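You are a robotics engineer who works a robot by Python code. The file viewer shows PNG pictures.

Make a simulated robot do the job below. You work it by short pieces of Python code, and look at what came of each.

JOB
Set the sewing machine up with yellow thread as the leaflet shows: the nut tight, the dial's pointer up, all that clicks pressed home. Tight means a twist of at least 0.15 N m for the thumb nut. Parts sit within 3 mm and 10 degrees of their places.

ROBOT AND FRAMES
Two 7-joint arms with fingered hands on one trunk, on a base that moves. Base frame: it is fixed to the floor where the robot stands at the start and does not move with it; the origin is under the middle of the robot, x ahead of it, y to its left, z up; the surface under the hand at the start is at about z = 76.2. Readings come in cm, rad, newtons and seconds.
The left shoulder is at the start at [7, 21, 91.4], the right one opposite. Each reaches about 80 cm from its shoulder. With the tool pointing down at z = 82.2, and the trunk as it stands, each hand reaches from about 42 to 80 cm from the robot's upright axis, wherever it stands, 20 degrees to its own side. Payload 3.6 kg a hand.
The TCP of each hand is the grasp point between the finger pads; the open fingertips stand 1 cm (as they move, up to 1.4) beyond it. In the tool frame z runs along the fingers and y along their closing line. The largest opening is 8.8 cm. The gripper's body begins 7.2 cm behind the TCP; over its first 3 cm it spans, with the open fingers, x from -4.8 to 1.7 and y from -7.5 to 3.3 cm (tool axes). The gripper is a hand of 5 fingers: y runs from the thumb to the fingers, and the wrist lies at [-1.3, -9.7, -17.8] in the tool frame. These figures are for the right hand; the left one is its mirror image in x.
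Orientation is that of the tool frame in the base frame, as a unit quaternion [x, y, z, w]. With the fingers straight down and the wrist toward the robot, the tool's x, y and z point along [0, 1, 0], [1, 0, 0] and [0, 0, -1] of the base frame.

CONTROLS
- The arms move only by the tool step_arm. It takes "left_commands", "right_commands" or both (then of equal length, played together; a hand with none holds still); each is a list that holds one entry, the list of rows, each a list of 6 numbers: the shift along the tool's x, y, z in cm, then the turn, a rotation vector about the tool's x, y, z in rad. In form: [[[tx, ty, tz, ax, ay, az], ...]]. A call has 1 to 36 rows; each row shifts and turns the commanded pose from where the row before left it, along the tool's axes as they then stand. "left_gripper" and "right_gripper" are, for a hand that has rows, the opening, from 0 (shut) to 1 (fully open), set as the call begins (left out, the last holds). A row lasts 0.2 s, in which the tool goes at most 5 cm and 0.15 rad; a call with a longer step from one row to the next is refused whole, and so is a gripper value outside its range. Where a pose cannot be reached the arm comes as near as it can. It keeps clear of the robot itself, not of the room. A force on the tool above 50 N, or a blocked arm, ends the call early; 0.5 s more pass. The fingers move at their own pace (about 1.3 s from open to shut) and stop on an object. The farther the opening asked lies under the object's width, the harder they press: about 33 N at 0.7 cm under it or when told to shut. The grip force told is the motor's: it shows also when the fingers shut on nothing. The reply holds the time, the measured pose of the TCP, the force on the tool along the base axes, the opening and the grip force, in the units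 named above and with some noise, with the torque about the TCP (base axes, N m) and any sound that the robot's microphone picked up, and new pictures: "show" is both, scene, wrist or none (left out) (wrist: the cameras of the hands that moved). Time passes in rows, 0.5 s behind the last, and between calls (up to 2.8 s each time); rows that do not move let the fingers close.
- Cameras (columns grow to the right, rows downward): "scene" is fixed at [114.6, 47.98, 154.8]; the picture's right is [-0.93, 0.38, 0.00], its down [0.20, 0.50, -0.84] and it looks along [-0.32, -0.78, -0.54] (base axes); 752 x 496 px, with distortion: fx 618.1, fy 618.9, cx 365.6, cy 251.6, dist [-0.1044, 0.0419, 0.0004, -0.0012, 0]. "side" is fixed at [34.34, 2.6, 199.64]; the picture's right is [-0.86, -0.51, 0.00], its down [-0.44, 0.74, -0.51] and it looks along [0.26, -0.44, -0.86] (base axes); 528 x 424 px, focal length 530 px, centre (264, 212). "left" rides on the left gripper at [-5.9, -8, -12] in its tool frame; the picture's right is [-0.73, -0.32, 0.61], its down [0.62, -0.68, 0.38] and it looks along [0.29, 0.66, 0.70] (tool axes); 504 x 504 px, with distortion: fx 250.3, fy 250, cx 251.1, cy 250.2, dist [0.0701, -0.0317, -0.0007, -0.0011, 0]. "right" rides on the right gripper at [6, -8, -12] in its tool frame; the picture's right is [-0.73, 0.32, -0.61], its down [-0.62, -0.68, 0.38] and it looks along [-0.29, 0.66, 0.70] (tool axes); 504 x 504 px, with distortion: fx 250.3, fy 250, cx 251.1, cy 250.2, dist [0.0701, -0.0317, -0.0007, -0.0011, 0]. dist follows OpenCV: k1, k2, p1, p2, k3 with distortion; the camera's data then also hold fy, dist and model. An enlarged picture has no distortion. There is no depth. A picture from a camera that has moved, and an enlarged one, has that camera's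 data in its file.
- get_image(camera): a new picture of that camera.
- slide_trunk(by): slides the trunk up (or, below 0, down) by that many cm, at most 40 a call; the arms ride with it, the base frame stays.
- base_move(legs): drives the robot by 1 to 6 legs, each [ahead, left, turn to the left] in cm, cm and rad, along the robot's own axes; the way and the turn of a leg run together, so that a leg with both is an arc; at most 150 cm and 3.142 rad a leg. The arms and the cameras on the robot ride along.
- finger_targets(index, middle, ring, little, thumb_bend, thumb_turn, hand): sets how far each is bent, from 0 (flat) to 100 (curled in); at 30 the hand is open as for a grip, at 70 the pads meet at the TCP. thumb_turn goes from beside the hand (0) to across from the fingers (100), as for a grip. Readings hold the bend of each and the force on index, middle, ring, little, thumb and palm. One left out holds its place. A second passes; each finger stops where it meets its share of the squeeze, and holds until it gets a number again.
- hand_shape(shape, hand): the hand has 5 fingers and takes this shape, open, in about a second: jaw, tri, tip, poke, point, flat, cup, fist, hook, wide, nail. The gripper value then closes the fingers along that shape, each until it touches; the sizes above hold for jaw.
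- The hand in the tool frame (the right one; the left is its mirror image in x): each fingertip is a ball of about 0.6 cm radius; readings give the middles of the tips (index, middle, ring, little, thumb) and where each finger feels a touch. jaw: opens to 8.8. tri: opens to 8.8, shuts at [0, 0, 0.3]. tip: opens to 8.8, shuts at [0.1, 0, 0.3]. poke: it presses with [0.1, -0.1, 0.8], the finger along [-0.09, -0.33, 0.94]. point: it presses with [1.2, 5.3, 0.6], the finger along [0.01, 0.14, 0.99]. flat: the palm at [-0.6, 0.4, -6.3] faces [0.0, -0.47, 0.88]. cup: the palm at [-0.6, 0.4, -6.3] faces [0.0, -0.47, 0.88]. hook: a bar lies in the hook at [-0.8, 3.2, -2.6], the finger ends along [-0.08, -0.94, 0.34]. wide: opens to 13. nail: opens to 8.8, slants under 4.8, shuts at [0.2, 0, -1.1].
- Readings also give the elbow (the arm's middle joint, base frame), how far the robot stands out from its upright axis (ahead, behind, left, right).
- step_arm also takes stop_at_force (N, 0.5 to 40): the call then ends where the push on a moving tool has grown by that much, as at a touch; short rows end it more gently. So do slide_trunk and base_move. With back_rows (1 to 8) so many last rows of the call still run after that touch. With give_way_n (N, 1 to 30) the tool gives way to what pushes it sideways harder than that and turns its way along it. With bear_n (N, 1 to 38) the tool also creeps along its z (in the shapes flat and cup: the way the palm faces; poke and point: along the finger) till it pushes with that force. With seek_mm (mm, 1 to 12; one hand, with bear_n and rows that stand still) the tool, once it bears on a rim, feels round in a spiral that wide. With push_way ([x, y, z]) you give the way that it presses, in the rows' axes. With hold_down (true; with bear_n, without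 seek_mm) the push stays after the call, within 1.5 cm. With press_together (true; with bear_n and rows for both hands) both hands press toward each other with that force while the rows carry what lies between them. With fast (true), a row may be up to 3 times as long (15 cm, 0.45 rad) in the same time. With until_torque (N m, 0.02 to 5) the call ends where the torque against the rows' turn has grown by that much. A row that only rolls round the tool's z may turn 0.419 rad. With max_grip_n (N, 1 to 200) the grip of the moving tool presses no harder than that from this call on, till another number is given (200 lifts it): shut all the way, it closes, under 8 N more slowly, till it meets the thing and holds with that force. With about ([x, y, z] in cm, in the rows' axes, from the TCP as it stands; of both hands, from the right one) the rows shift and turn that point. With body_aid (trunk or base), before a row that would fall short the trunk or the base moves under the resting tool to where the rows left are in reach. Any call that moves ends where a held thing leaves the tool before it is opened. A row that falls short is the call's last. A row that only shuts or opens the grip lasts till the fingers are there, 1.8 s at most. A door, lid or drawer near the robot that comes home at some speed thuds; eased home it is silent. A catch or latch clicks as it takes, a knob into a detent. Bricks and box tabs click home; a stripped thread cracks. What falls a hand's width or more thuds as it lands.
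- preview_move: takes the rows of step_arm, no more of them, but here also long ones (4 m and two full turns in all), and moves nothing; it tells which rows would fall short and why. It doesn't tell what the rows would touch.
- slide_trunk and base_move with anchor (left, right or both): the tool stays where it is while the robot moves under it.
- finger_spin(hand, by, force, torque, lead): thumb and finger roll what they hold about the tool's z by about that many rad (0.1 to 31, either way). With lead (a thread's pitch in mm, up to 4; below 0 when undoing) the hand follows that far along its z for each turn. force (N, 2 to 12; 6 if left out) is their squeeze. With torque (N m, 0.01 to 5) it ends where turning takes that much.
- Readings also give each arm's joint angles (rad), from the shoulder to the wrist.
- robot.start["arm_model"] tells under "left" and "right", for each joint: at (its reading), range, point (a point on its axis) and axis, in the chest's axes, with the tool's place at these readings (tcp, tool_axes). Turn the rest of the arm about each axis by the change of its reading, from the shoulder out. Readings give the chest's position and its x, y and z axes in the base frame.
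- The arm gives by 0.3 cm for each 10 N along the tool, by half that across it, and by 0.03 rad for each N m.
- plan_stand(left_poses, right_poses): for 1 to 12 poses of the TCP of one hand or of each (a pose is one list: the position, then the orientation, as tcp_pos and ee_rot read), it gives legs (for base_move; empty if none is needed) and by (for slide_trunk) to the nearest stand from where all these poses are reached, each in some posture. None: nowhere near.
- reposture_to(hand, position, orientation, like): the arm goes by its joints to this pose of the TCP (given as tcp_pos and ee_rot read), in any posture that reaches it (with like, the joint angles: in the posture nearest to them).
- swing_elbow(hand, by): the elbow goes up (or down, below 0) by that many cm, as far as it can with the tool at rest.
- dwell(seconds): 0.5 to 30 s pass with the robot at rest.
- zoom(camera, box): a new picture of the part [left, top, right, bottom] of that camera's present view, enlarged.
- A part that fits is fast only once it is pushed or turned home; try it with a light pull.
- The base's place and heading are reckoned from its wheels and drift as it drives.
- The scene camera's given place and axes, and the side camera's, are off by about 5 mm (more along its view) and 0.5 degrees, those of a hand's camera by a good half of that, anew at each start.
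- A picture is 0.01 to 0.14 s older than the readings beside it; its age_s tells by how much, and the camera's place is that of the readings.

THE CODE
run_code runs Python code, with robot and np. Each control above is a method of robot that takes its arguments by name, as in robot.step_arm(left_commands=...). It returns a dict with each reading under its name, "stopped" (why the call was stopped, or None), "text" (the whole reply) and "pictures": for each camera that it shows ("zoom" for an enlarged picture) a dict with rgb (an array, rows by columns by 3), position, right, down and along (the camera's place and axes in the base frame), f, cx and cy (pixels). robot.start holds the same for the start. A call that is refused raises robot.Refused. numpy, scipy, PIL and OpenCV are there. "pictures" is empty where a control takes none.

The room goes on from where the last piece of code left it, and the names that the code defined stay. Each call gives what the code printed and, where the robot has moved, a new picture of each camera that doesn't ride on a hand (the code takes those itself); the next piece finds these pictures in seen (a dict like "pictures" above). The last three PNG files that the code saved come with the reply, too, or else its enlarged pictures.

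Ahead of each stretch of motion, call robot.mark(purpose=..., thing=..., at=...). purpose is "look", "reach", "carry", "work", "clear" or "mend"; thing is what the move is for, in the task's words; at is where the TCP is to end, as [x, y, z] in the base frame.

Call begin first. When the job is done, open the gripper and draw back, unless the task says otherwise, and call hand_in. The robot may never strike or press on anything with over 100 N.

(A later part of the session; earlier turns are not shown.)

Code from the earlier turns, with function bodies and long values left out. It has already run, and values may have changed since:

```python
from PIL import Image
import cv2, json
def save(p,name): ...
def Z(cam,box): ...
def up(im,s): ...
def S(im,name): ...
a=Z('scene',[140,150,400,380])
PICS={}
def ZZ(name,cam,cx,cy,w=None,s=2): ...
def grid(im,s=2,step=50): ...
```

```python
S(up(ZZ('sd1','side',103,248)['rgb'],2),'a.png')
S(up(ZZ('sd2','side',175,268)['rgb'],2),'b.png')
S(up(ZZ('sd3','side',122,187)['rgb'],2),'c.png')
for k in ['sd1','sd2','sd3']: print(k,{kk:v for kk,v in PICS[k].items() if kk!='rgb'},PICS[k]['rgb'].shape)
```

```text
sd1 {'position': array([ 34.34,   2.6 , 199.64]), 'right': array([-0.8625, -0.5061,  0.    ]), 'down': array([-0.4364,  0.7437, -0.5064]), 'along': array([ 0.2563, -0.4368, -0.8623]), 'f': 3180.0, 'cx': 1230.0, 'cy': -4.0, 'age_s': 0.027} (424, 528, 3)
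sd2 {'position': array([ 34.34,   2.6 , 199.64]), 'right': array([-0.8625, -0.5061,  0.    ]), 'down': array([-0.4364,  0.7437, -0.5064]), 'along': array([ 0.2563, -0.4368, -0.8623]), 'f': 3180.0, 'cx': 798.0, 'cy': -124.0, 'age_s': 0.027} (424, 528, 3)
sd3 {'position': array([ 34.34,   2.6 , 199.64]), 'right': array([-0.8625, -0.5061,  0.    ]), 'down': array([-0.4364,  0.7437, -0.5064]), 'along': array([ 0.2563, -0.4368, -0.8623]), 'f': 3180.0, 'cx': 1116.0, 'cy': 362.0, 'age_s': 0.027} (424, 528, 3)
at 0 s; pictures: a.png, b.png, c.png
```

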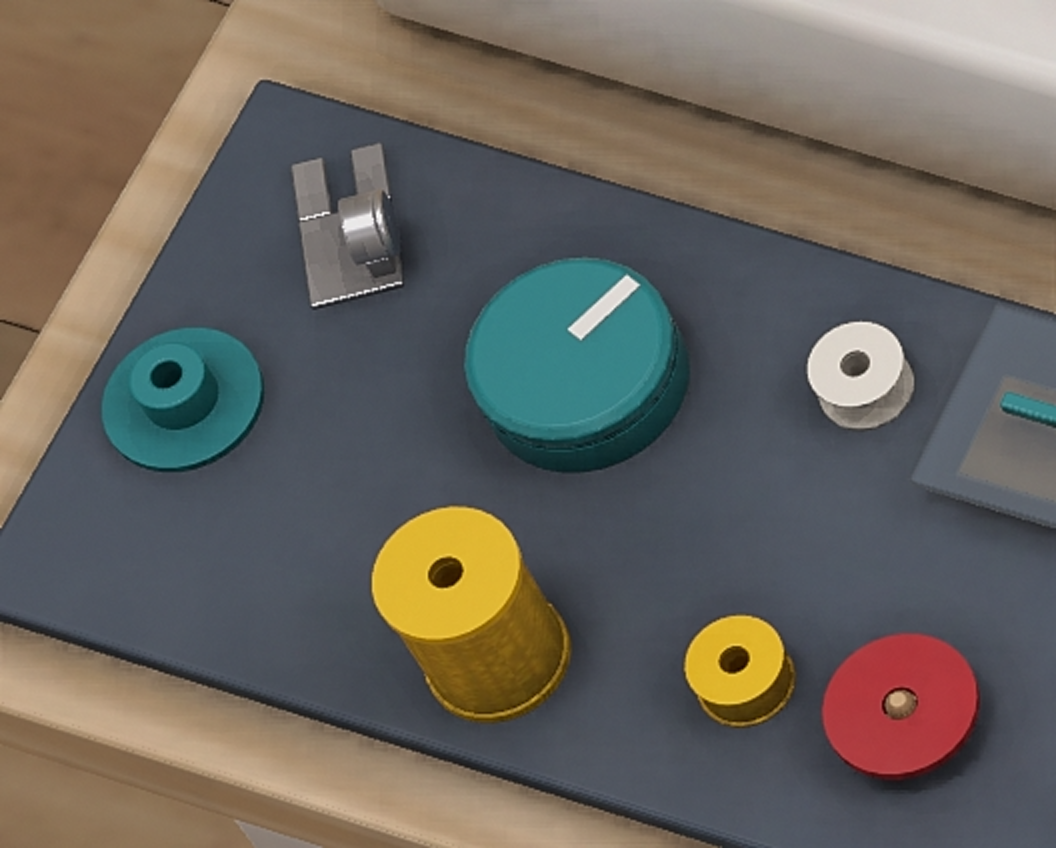

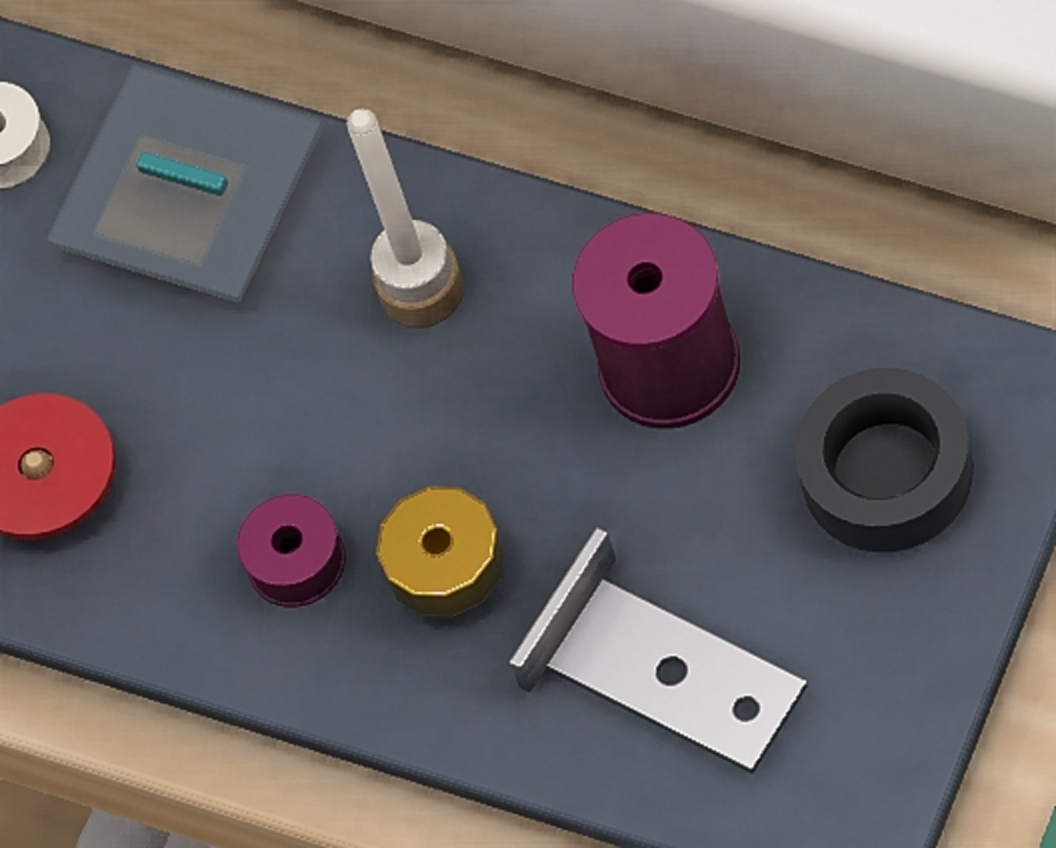

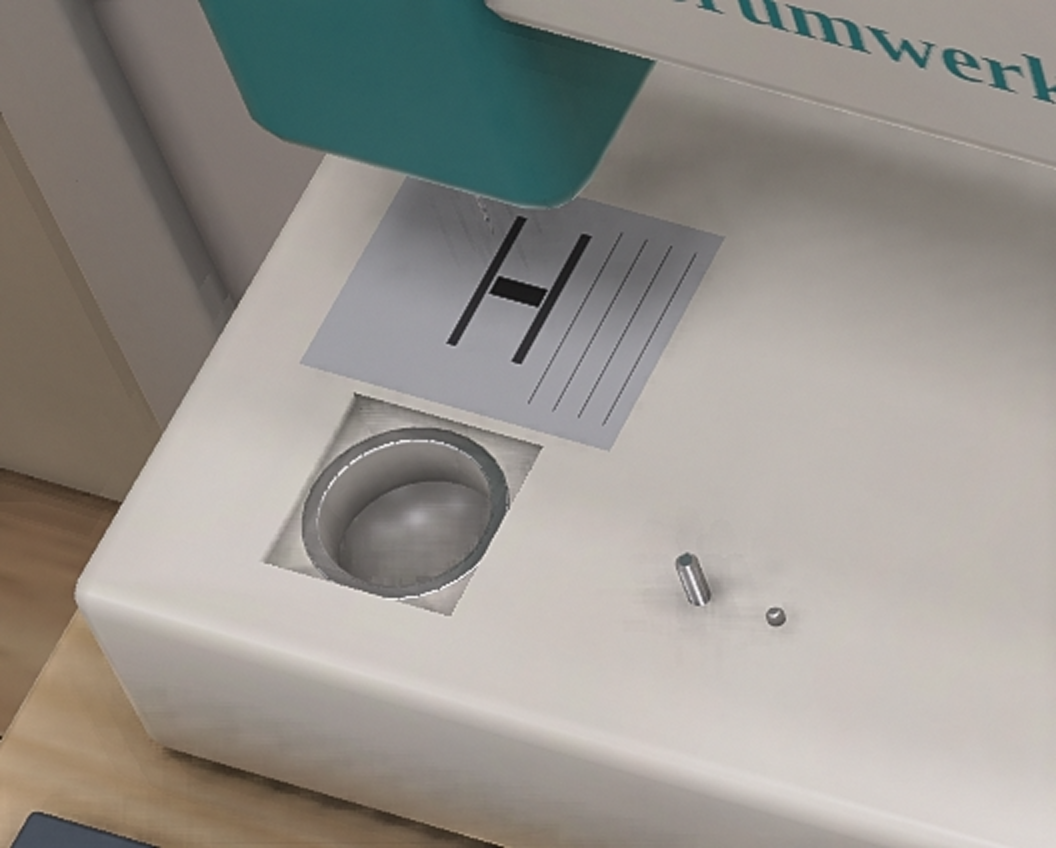

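```python
S(up(ZZ('sc4','scene',305,205)['rgb'],2),'a.png')
S(up(ZZ('sd4','side',200,150)['rgb'],2),'b.png')
S(up(ZZ('sd5','side',205,200)['rgb'],2),'c.png')
ZZ('sc5','scene',330,240)
def ray(p,uv,s=2):
    u=(uv[0]+.5)/s-.5; v=(uv[1]+.5)/s-.5
    if 'dist' in p and p.get('dist') is not None:
        K=np.array([[p['f'],0,p['cx']],[0,p.get('fy',p['f']),p['cy']],[0,0,1]])
        x,y=cv2.undistortPoints(np.array([[[u,v]]],float),K,np.array(p['dist'],float))[0,0]
    else:
        x=(u-p['cx'])/p['f']; y=(v-p['cy'])/p['f']
    d=x*np.array(p['right'])+y*np.array(p['down'])+np.array(p['along'])
    return np.array(p['position'],float),d/np.linalg.norm(d)
def tri(rays):
    A=np.zeros((3,3));b=np.zeros(3)
    for o,d in rays:
        M=np.eye(3)-np.outer(d,d);A+=M;b+=M@o
    x=np.linalg.solve(A,b)
    return x,[np.linalg.norm(np.cross(x-o,d)) for o,d in rays]
def onz(r,z):
    o,d=r; return o+d*(z-o[2])/d[2]
def proj(p,X,s=2):
    X=np.atleast_2d(X)-np.array(p['position'])
    z=X@np.array(p['along']); x=X@np.array(p['right'])/z; y=X@np.array(p['down'])/z
    if p.get('dist') is not None:
        k1,k2,p1,p2,k3=p['dist']; r2=x*x+y*y; f=1+k1*r2+k2*r2*r2+k3*r2**3
        x,y=x*f+2*p1*x*y+p2*(r2+2*x*x), y*f+p1*(r2+2*y*y)+2*p2*x*y
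    u=x*p['f']+p['cx']; v=y*p.get('fy',p['f'])+p['cy']
    return np.squeeze(np.stack([(u+.5)*s-.5,(v+.5)*s-.5],-1))
OBS={
'cap':[('sc1',(311,674)),('sd1',(166,374))],
'yspool':[('sc1',(1001,391)),('sd1',(445,572))],
'ybob':[('sc1',(1294,350)),('sd1',(734,659))],
'wbob':[('sc1',(1022,92)),('sd1',(854,363))],
'ptr_in':[('sc1',(725,267)),('sd1',(574,334))],
'ptr_out':[('sc1',(714,188)),('sd1',(634,280))],
'foot_toeL':[('sc1',(121,491)),('sd1',(292,164))],
'foot_toeR':[('sc1',(194,401)),('sd1',(381,144))],
'foot_heelL':[('sc1',(341,555)),('sd1',(312,304))],
'foot_heelR':[('sc1',(409,465)),('sd1',(402,283))],
'felt':[('sc2',(428,848)),('sd1',(900,704))],
'pspool':[('sc2',(809,172)),('sd2',(645,277))],
'pbob':[('sc2',(748,691)),('sd2',(286,539))],
'nut':[('sc2',(892,552)),('sd2',(436,540))],
'case':[('sc2',(1113,217)),('sd2',(882,446))],
'pintop':[('sc2',(501,112)),('sd2',(361,118))],
'g_h1':[('sc2',(1189,520)),('sd2',(671,670))],
'g_h2':[('sc2',(1291,487)),('sd2',(746,708))],
'g_c1':[('sc2',(1302,434)),('sd2',(806,682))],
'g_c2':[('sc2',(1367,514)),('sd2',(752,767))],
'g_f1':[('sc2',(998,451)),('sd2',(602,531))],
'g_f2':[('sc2',(1094,579)),('sd2',(515,664))],
'cov1':[('sc2',(247,447)),('sd2',(321,122))],
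'cov2':[('sc2',(394,602)),('sd2',(239,297))],
'cov3':[('sc2',(146,720)),('sd2',(49,237))],
'rec_bl':[('sc3',(516,694)),('sd3',(355,393))],
'rec_br':[('sc3',(795,587)),('sd3',(543,447))],
'rec_fr':[('sc3',(918,743)),('sd3',(451,616))],
'rec_fl':[('sc3',(636,856)),('sd3',(263,562))],
'np_fl':[('sc3',(417,716)),('sd3',(300,362))],
'np_fr':[('sc3',(871,543)),('sd3',(610,450))],
'np_br':[('sc3',(716,355)),('sd3',(725,237))],
'stud':[('sc3',(1141,481)),('sd3',(685,559))],
'dowel':[('sc3',(1252,503)),('sd3',(775,613))],
}
P={}
for k,v in OBS.items():
    x,e=tri([ray(PICS[n],uv) for n,uv in v]); P[k]=x; print(k,x.round(2),np.round(e[0],2))
```

```text
cap [108.5  -26.25  77.91] 0.37
yspool [ 98.7  -24.94  80.87] 0.36
ybob [ 93.83 -27.14  77.81] 0.36
wbob [ 95.98 -33.98  77.8 ] 0.38
ptr_in [101.26 -31.29  78.48] 0.38
ptr_out [100.99 -32.98  78.47] 0.39
foot_toeL [110.26 -31.92  76.77] 0.38
foot_toeR [108.92 -33.33  76.75] 0.4
foot_heelL [107.56 -29.43  76.8 ] 0.37
foot_heelR [106.25 -30.85  76.74] 0.39
felt [ 90.25 -28.12  77.73] 0.37
pspool [ 80.55 -37.09  80.86] 0.39
pbob [ 84.68 -29.36  77.84] 0.36
nut [ 81.74 -30.74  78.49] 0.37
case [ 75.11 -37.29  78.12] 0.38
pintop [ 86.1  -35.85  84.65] 0.38
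g_h1 [ 76.44 -31.26  76.95] 0.37
g_h2 [ 74.63 -31.34  76.96] 0.37
g_c1 [ 73.9  -32.46  76.93] 0.38
g_c2 [ 73.79 -30.33  76.95] 0.36
g_f1 [ 79.08 -32.79  78.01] 0.38
g_f2 [ 78.9  -29.45  78.05] 0.37
cov1 [ 89.91 -37.65  77.72] 0.41
cov2 [ 88.94 -33.4   77.69] 0.39
cov3 [ 93.27 -32.47  77.62] 0.35
rec_bl [109.38 -43.31  82.79] 0.44
rec_br [104.89 -44.27  82.83] 0.42
rec_fr [103.9  -39.82  82.8 ] 0.41
rec_fl [108.35 -38.88  82.73] 0.44
np_fl [110.89 -43.3   82.85] 0.42
np_fr [103.56 -44.94  82.82] 0.41
np_br [104.88 -50.77  82.83] 0.44
stud [ 99.55 -42.92  84.35] 0.4
dowel [ 97.77 -43.32  83.08] 0.41
at 0 s; pictures: a.png, b.png, c.png
```

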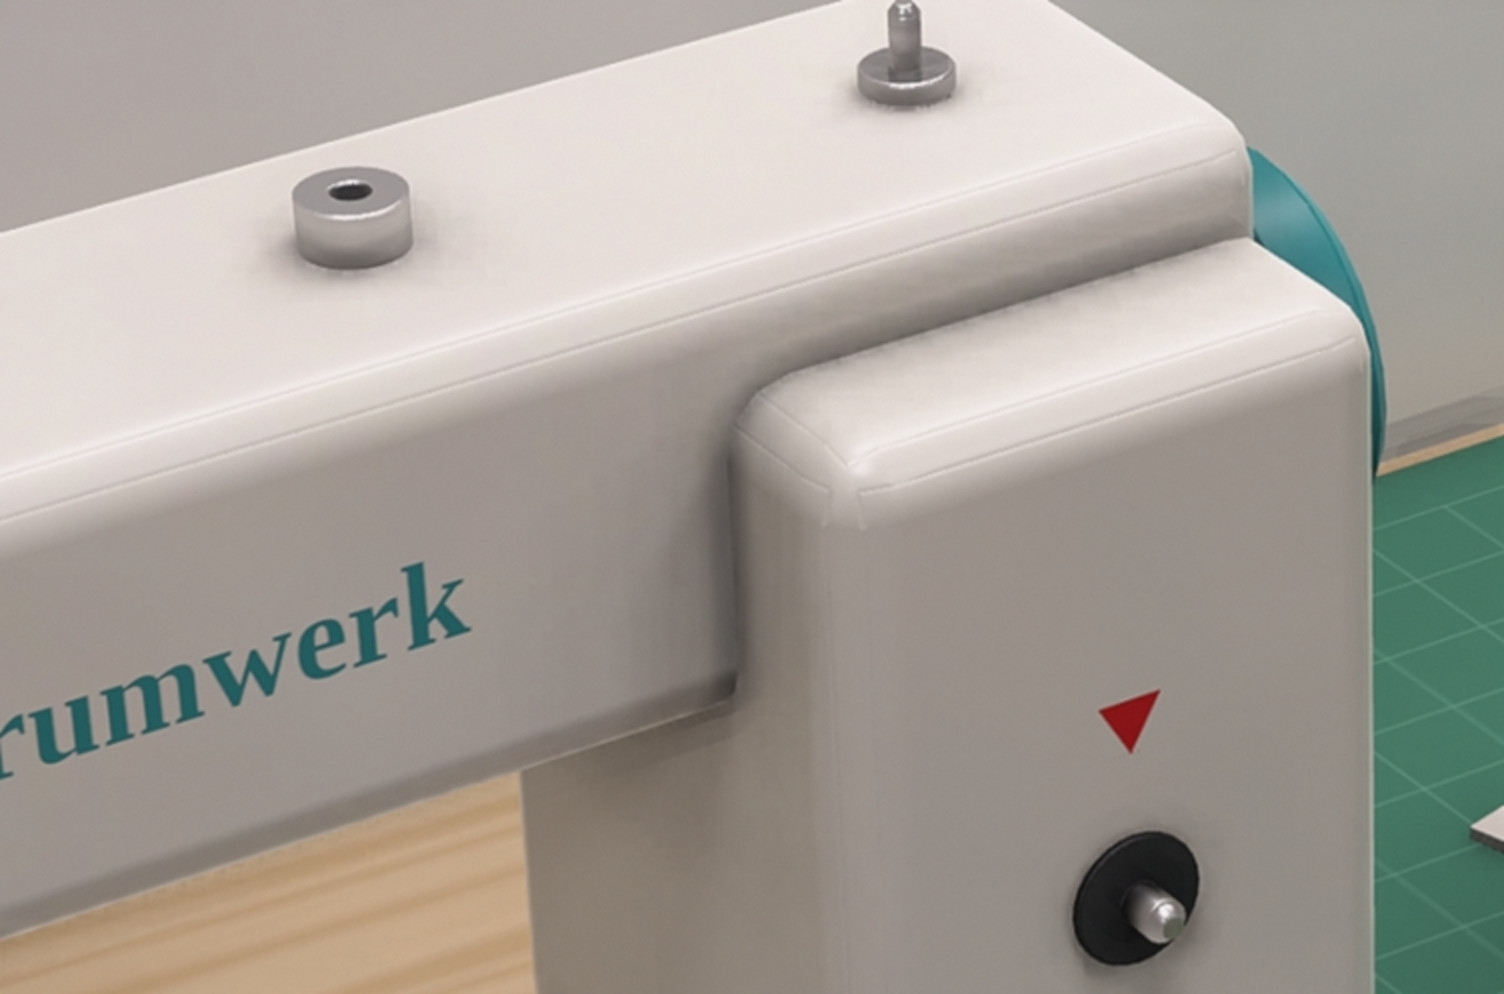

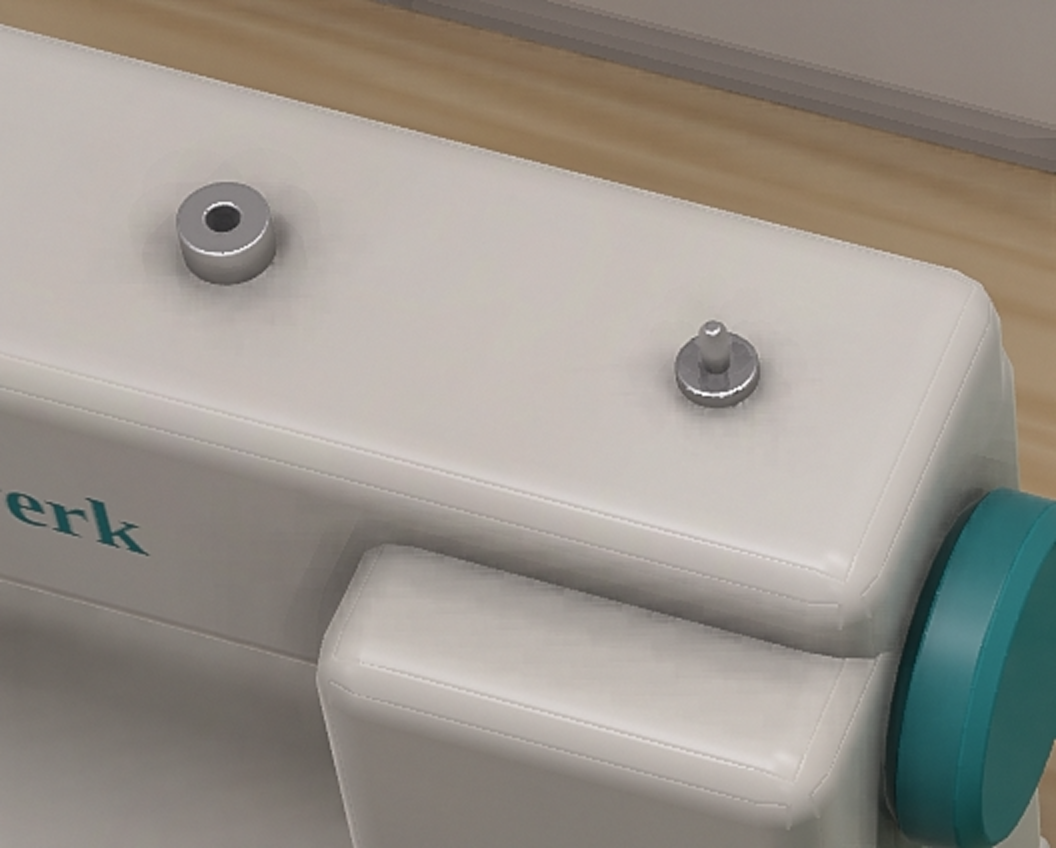

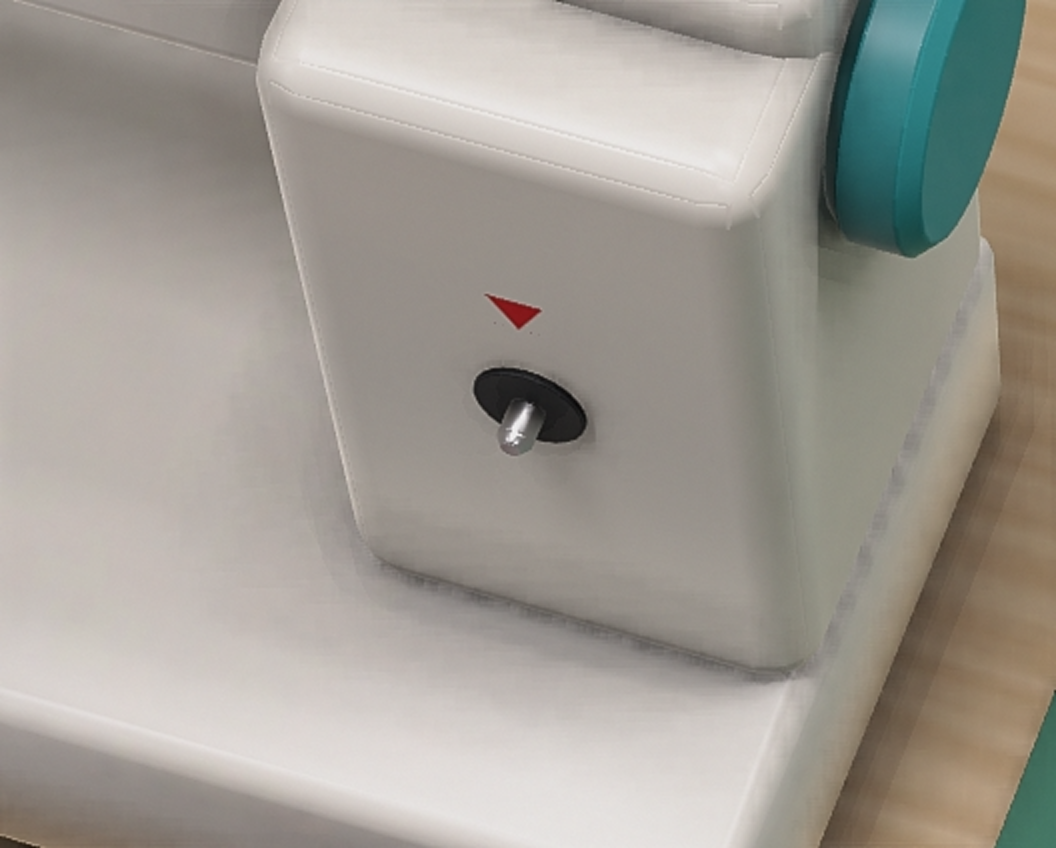

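```python
OBS.update({
'socket':[('sc4',(350,190)),('sd4',(223,217))],
'winder_disc':[('sc4',(906,70)),('sd4',(717,366))],
'shaft_tip':[('sc4',(1172,927)),('sd5',(513,447))],
'tri_tip':[('sc4',(1131,753)),('sd5',(519,330))],
'tri_l':[('sc4',(1099,711)),('sd5',(485,294))],
'tri_r':[('sc4',(1160,689)),('sd5',(541,310))],
'shaft_disc':[('sc4',(1137,898)),('sd5',(530,405))],
})
for k in list(OBS)[-7:]:
    x,e=tri([ray(PICS[n],uv) for n,uv in OBS[k]]); P[k]=x; print(k,x.round(2),np.round(e[0],2))
l=robot.get_image(camera='left'); r=robot.get_image(camera='right')
print(l['text'])
print({k:v for k,v in l['pictures']['left'].items() if k!='rgb'})
S(np.hstack([up(l['pictures']['left']['rgb'],1.5),up(r['pictures']['right']['rgb'],1.5)]),'a.png')
S(up(ZZ('scL','scene',655,345)['rgb'],2),'b.png')
S(up(ZZ('scR','scene',555,140)['rgb'],2),'c.png')
```

```text
socket [ 91.36 -53.8  104.34] 0.42
winder_disc [ 81.57 -55.97 103.71] 0.41
shaft_tip [ 80.45 -47.36  92.06] 0.39
tri_tip [ 80.69 -48.41  94.8 ] 0.41
tri_l [ 81.27 -48.27  95.79] 0.39
tri_r [ 80.13 -48.52  95.81] 0.4
shaft_disc [ 80.69 -48.34  92.11] 0.4
taken
{'position': array([ 48.5 ,   0.76, 110.91]), 'right': array([-0.3228, -0.7258, -0.6074]), 'down': array([-0.6819,  0.6234, -0.3826]), 'along': array([ 0.6563,  0.2907, -0.6962]), 'f': 250.3, 'cx': 251.1, 'cy': 250.2, 'fy': 250.0, 'dist': array([ 0.0701, -0.0317, -0.0007, -0.0011,  0.    ]), 'model': 'radial', 'age_s': 0.051}
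at 0 s; pictures: a.png, b.png, c.png
```

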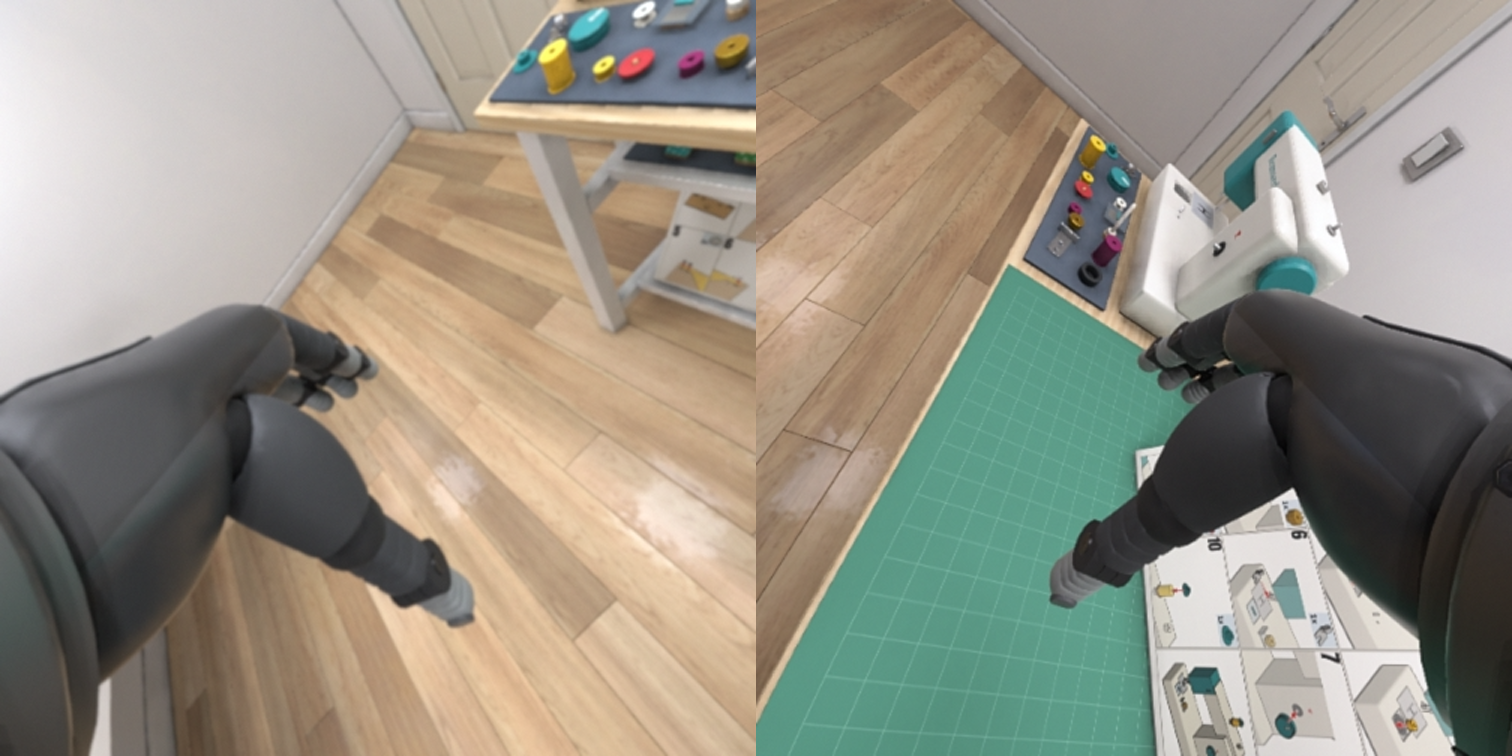

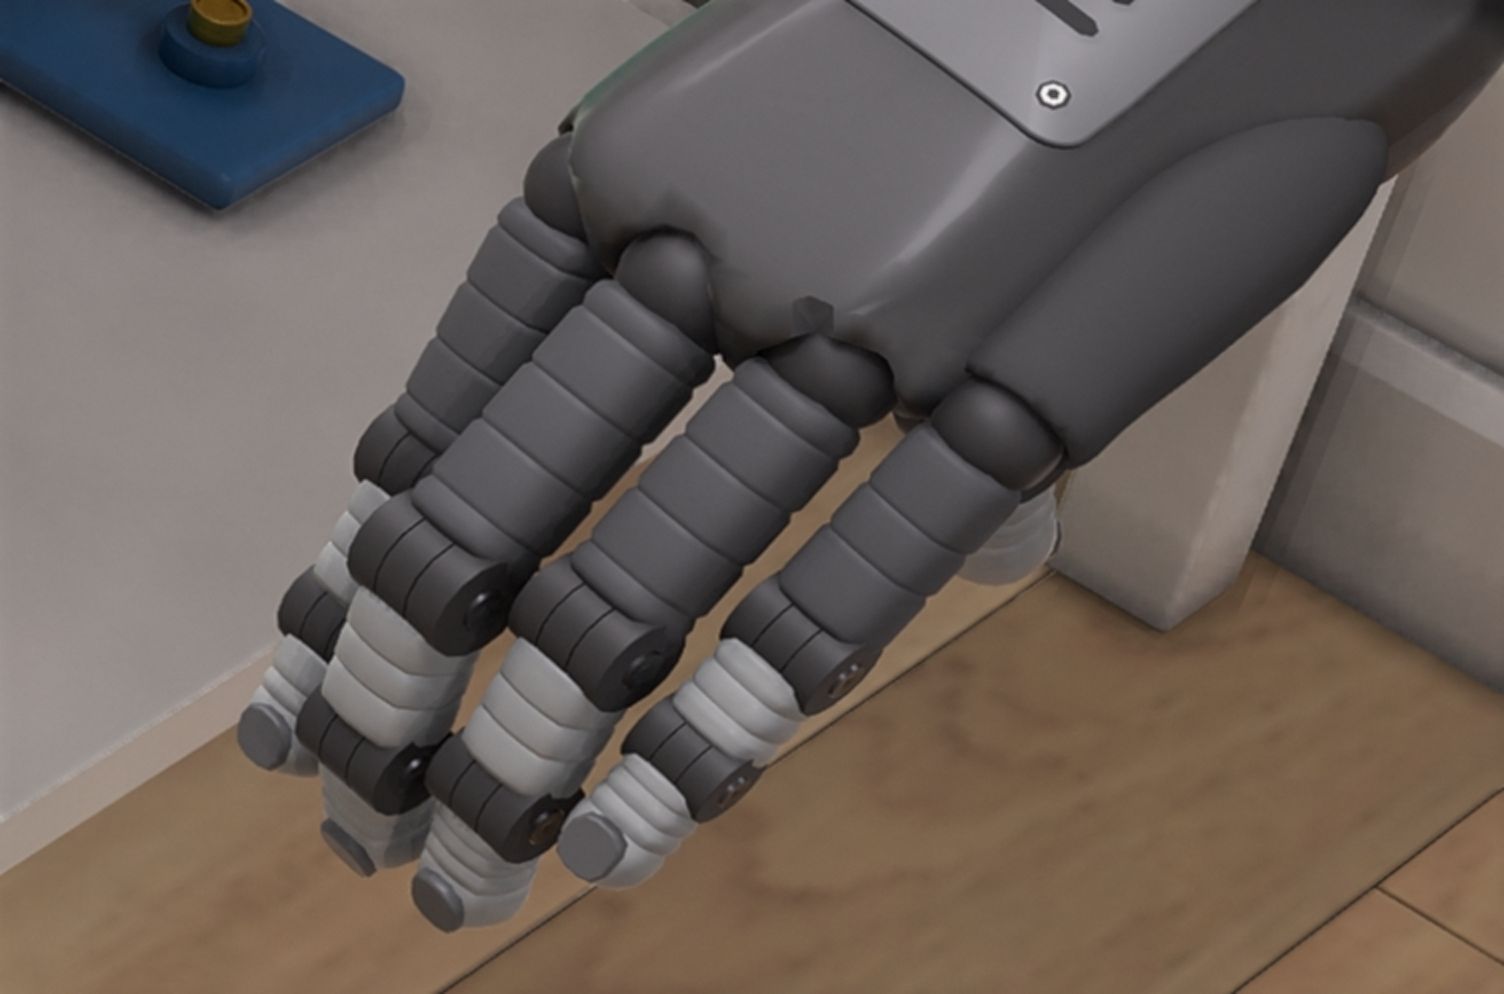

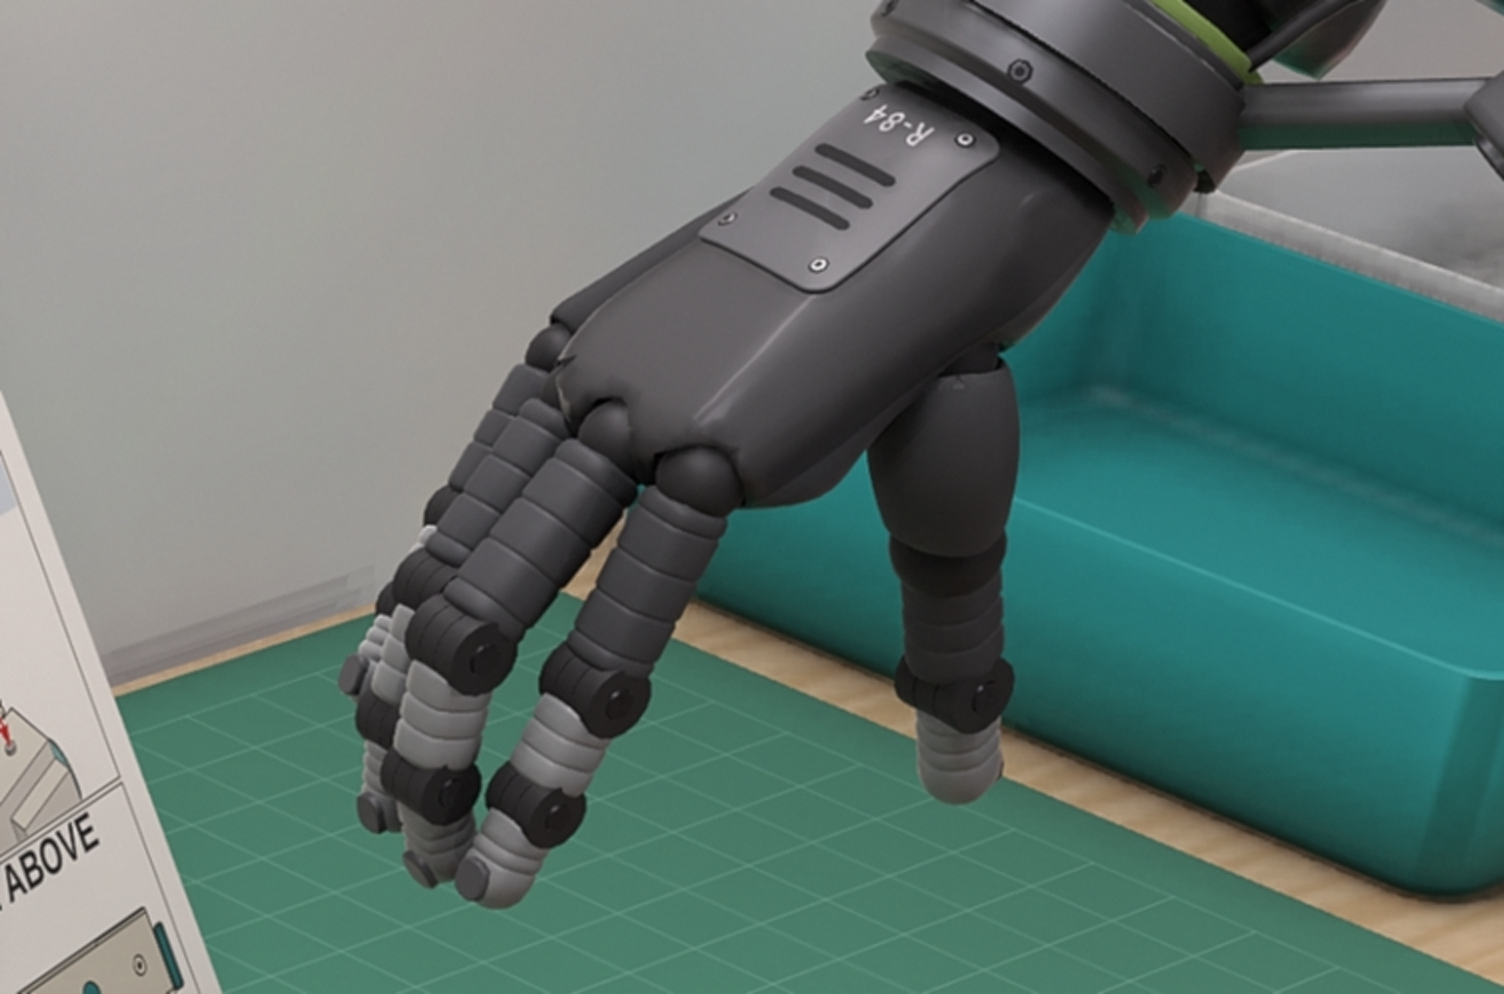

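```python
import time
S(up(ZZ('r1','right',222,140,w=120)['rgb'],2),'a.png')
S(up(ZZ('r2','right',335,145,w=130)['rgb'],2),'b.png')
S(up(ZZ('l1','left',420,82,w=164)['rgb'],2),'c.png')
print({k:v for k,v in PICS['r1'].items() if k!='rgb'})
```

```text
{'position': array([ 29.34, -35.16, 115.31]), 'right': array([ 0.3248, -0.7254,  0.6068]), 'down': array([-0.6808, -0.6247, -0.3825]), 'along': array([ 0.6565, -0.2888, -0.6968]), 'f': 1061.7, 'cx': 373.2, 'cy': 709.3, 'age_s': 0.04}
at 0 s; pictures: a.png, b.png, c.png
```

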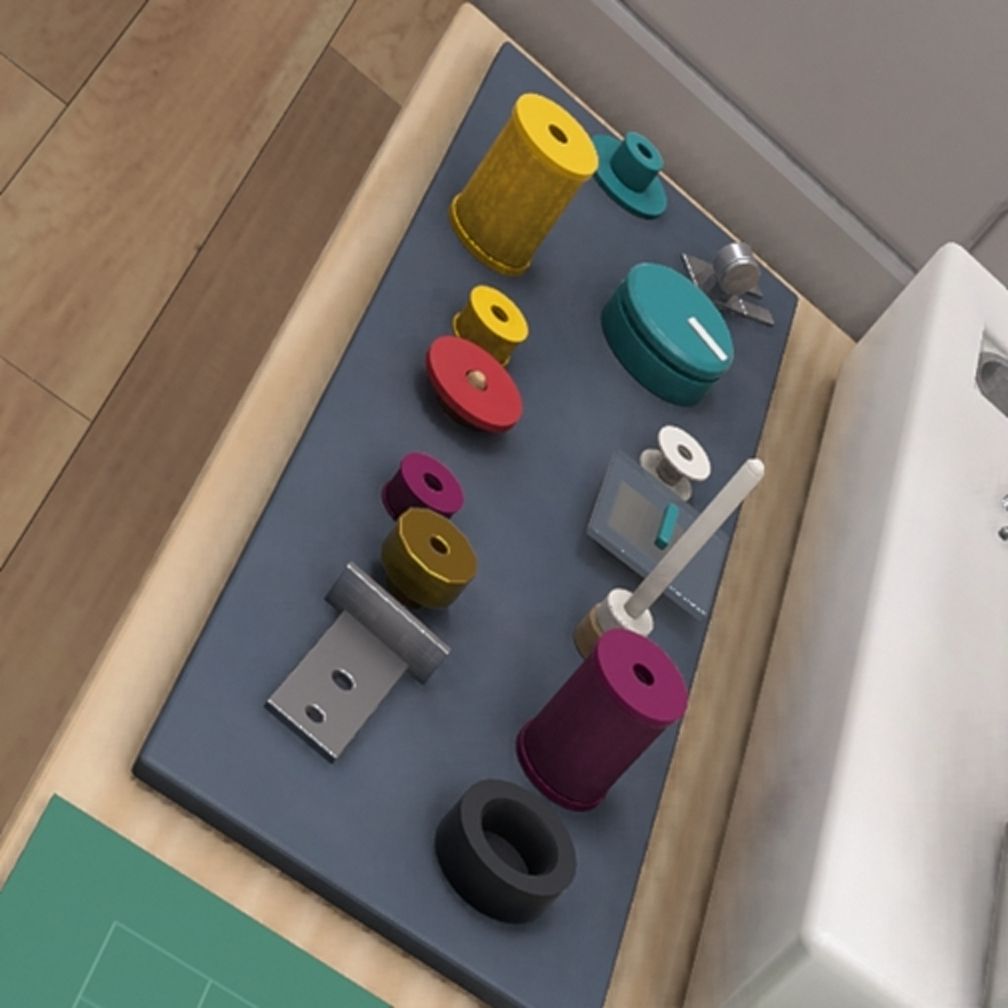

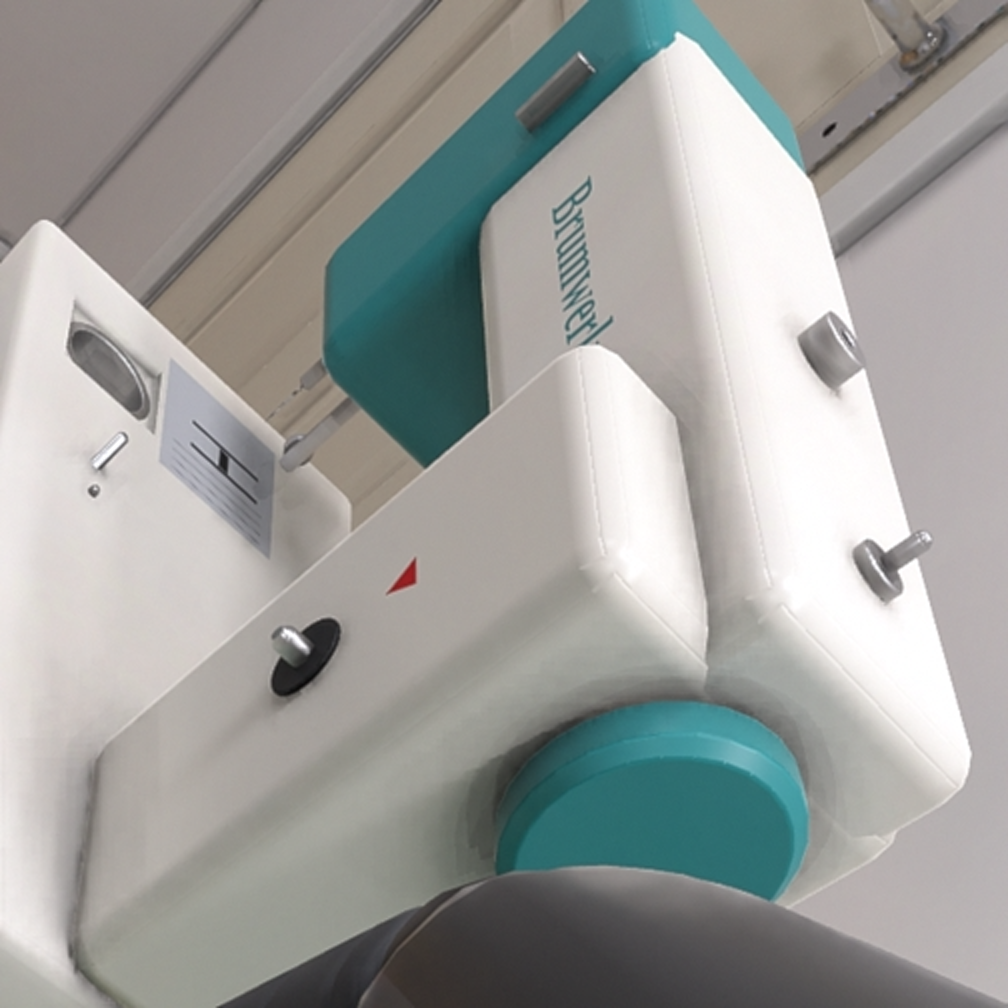

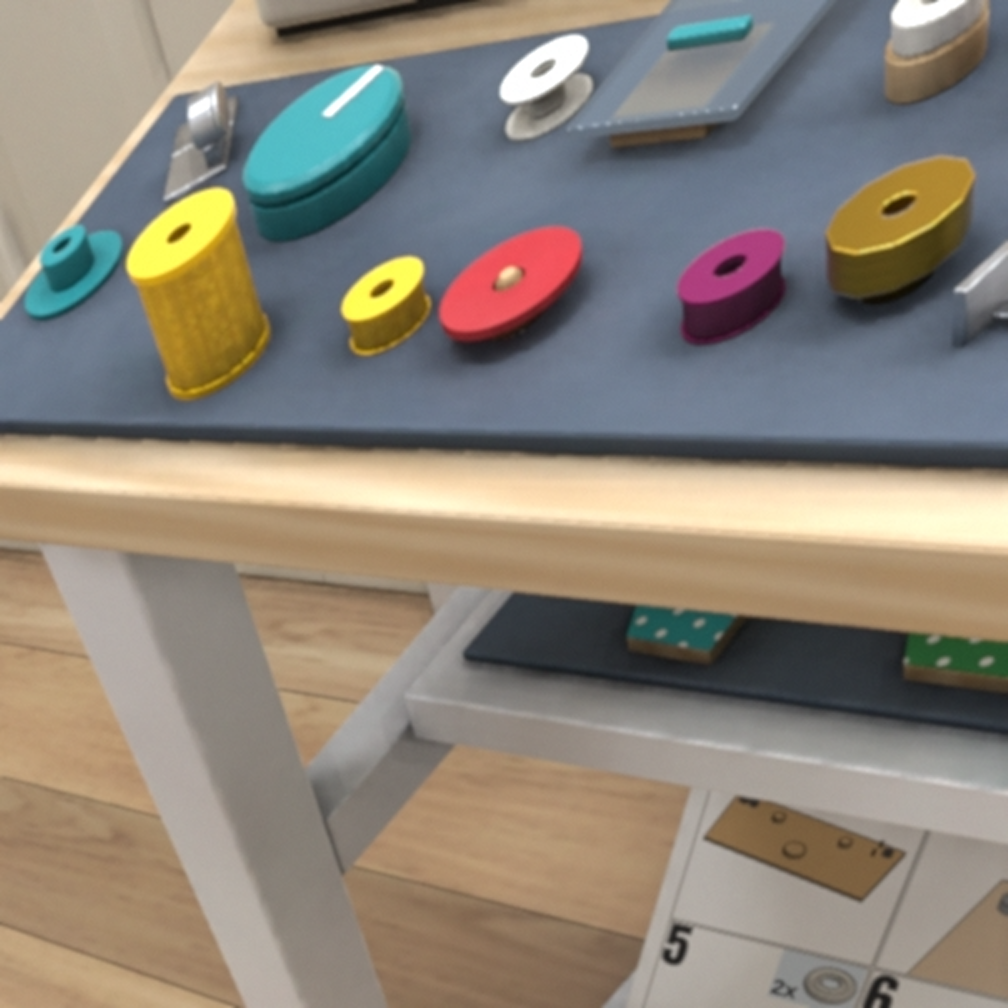

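```python
from scipy.spatial.transform import Rotation as Rot
from scipy.optimize import least_squares
for n in PICS:
    PICS[n]['cam']={'sc':'scene','sd':'side'}.get(n[:2]) or {'r':'right','l':'left'}[n[0]]
    PICS[n]['st']=0
add={'r1':{'cap':(645,152),'yspool':(558,134),'ybob':(499,314),'wbob':(684,452),'ptr_in':(692,320),'ptr_out':(724,359),'felt':(477,381),'pbob':(432,482),'nut':(439,545),'pspool':(644,675),'case':(519,841),'g_h1':(344,679),'g_h2':(316,713),'g_c1':(335,756),'g_c2':(267,705),'pintop':(757,465)},
'r2':{'tri_tip':(386,595),'tri_l':(415,557),'tri_r':(415,584),'socket':(848,338),'np_fl':(170,358),'np_fr':(160,461),'np_br':(270,559),'rec_fl':(75,299),'rec_fr':(67,351),'rec_br':(154,433),'rec_bl':(160,374),'stud':(125,436),'dowel':(96,488),'shaft_disc':(307,657),'winder_disc':(882,568)},
'l1':{'cap':(63,245),'yspool':(179,233),'ybob':(382,289),'wbob':(544,69),'ptr_in':(328,114),'ptr_out':(379,67),'felt':(508,279),'pbob':(730,265),'nut':(899,204)}}
for n,d in add.items():
    for k,uv in d.items(): OBS[k].append((n,uv))
CAL={c:np.zeros(6) for c in ['scene','side','left','right']}
DRIFT={0:np.zeros(3)}
LEVEL=[['rec_bl','rec_br','rec_fr','rec_fl','np_fl','np_fr','np_br'],['ybob','pbob','wbob'],['yspool','pspool']]
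def cpose(p,cal=None,drift=None,dv=None):
    cal=CAL if cal is None else cal; drift=DRIFT if drift is None else drift
    Rm=np.array([p['right'],p['down'],p['along']],float).T
    U,_,Vt=np.linalg.svd(Rm); Rm=U@Vt
    c=cal[p['cam']].copy()
    if dv is not None: c=c+dv
    o=np.array(p['position'],float)+Rm@c[:3]; Rm=Rm@Rot.from_rotvec(c[3:]).as_matrix()
    if p['cam'] in('left','right'):
        d=drift[p['st']]; Rz=Rot.from_rotvec([0,0,d[2]]).as_matrix(); c0=np.array([90,-30,0])
        o=Rz@(o-c0)+c0+[d[0],d[1],0]; Rm=Rz@Rm
    return o,Rm
def ray(p,uv,s=2):
    if isinstance(p,str): p=PICS[p]
    o,Rm=cpose(p,dv=p.get('dv')); u=(uv[0]+.5)/s; v=(uv[1]+.5)/s
    d=Rm@np.array([(u-p['cx'])/p['f'],(v-p['cy'])/p['f'],1]); return o,d/np.linalg.norm(d)
def proj(p,X,s=2,pose=None):
    if isinstance(p,str): p=PICS[p]
    o,Rm=cpose(p,dv=p.get('dv')) if pose is None else pose
    Y=(np.atleast_2d(X)-o)@Rm
    return np.squeeze(np.stack([(Y[:,0]/Y[:,2]*p['f']+p['cx'])*s-.5,(Y[:,1]/Y[:,2]*p['f']+p['cy'])*s-.5],-1))
def BA(verbose=True):
    keys=list(OBS); cams=list(CAL); sts=[s for s in DRIFT if s!=0]
    x0=np.concatenate([CAL[c] for c in cams]+[DRIFT[s] for s in sts]+[P[k] for k in keys])
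    def un(x):
        cal={c:x[6*i:6*i+6] for i,c in enumerate(cams)}; j=24
        dr={0:np.zeros(3)}
        for s in sts: dr[s]=x[j:j+3]; j+=3
        return cal,dr,{k:x[j+3*i:j+3*i+3] for i,k in enumerate(keys)}
    def f(x):
        cal,dr,pts=un(x); r=[]
        poses={n:cpose(PICS[n],cal,dr) for n in set(n for k in keys for n,_ in OBS[k])}
        for k in keys:
            for n,uv in OBS[k]: r.append((proj(n,pts[k],pose=poses[n])-uv)/1.2)
        for c in cams:
            sg=np.array([.3,.3,.5,.005,.005,.005]) if c in('scene','side') else np.array([.18,.18,.25,.003,.003,.003])
            r.append(cal[c]/sg)
        for g in LEVEL:
            z=np.array([pts[k][2] for k in g]); r.append((z-z.mean())/0.02)
        return np.concatenate(r)
    s=least_squares(f,x0,loss='soft_l1',f_scale=2)
    cal,dr,pts=un(s.x); CAL.update(cal); DRIFT.update(dr); P.update(pts)
    if verbose:
        for c in cams: print(c,CAL[c][:3].round(2),np.degrees(CAL[c][3:]).round(2))
        for k in keys: print(k,P[k].round(2),[round(float(np.linalg.norm(proj(n,P[k])-uv)),1) for n,uv in OBS[k]])
BA()
```

```text
scene [0.25 0.19 0.22] [ 0.09  0.09 -0.17]
side [ 0.09 -0.09 -0.29] [ 0.19 -0.04 -0.27]
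left [-0.07 -0.21  0.16] [ 0.16 -0.24  0.11]
right [-0.07  0.07 -0.09] [ 0.2  -0.07  0.37]
cap [108.23 -26.13  78.18] [0.4, 0.7, 0.4, 0.7]
yspool [ 98.46 -24.86  81.11] [0.9, 0.3, 0.2, 1.5]
ybob [ 93.59 -27.07  78.07] [0.2, 0.4, 0.4, 0.9]
wbob [ 95.75 -33.89  78.07] [0.5, 0.6, 0.9, 0.8]
ptr_in [101.01 -31.22  78.73] [0.7, 1.3, 1.4, 1.4]
ptr_out [100.75 -32.86  78.76] [0.4, 1.0, 0.6, 2.0]
foot_toeL [109.98 -31.78  77.06] [0.6, 0.9]
foot_toeR [108.65 -33.19  77.04] [0.0, 0.0]
foot_heelL [107.28 -29.3   77.09] [0.6, 0.9]
foot_heelR [105.99 -30.73  77.03] [0.0, 0.0]
felt [ 90.03 -28.07  78.  ] [0.2, 0.9, 0.8, 0.6]
pspool [ 80.36 -37.06  81.11] [0.0, 0.1, 0.2]
pbob [ 84.46 -29.33  78.08] [0.1, 0.4, 0.9, 0.6]
nut [ 81.53 -30.73  78.73] [0.4, 0.1, 0.2, 0.4]
case [ 74.91 -37.31  78.34] [0.5, 1.2, 1.0]
pintop [ 85.92 -35.79  84.89] [0.7, 0.3, 1.4]
g_h1 [ 76.25 -31.25  77.22] [0.5, 0.7, 1.3]
g_h2 [ 74.44 -31.35  77.23] [0.6, 0.6, 1.3]
g_c1 [ 73.72 -32.44  77.21] [0.6, 1.4, 1.2]
g_c2 [ 73.57 -30.37  77.15] [0.7, 1.8, 1.7]
g_f1 [ 78.88 -32.78  78.26] [0.2, 0.3]
g_f2 [ 78.7  -29.44  78.29] [0.4, 0.5]
cov1 [ 89.7  -37.59  78.  ] [0.5, 0.8]
cov2 [ 88.72 -33.35  77.96] [0.6, 0.8]
cov3 [ 93.04 -32.39  77.88] [1.3, 2.4]
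rec_bl [109.15 -43.16  83.07] [0.8, 0.8, 2.5]
rec_br [104.67 -44.12  83.1 ] [0.3, 0.4, 1.5]
rec_fr [103.68 -39.67  83.1 ] [0.5, 1.4, 4.1]
rec_fl [108.11 -38.73  83.04] [1.5, 2.4, 4.1]
np_fl [110.66 -43.16  83.1 ] [0.7, 0.9, 0.6]
np_fr [103.35 -44.8   83.1 ] [0.8, 0.7, 1.7]
np_br [104.67 -50.63  83.11] [0.4, 0.1, 1.5]
stud [ 99.35 -42.81  84.6 ] [0.6, 0.9, 0.4]
dowel [ 97.57 -43.2   83.35] [0.2, 0.4, 0.5]
socket [ 91.24 -53.71 104.55] [0.2, 0.2, 0.6]
winder_disc [ 81.47 -55.92 103.94] [0.2, 0.1, 0.3]
shaft_tip [ 80.3  -47.33  92.29] [0.4, 0.5]
tri_tip [ 80.55 -48.37  95.03] [0.2, 0.6, 0.6]
tri_l [ 81.13 -48.23  96.01] [0.4, 0.6, 0.2]
tri_r [ 79.99 -48.49  96.01] [0.8, 0.6, 1.0]
shaft_disc [ 80.55 -48.3   92.35] [0.7, 0.3, 1.6]
at 0 s; pictures: none, as the robot has not moved
```

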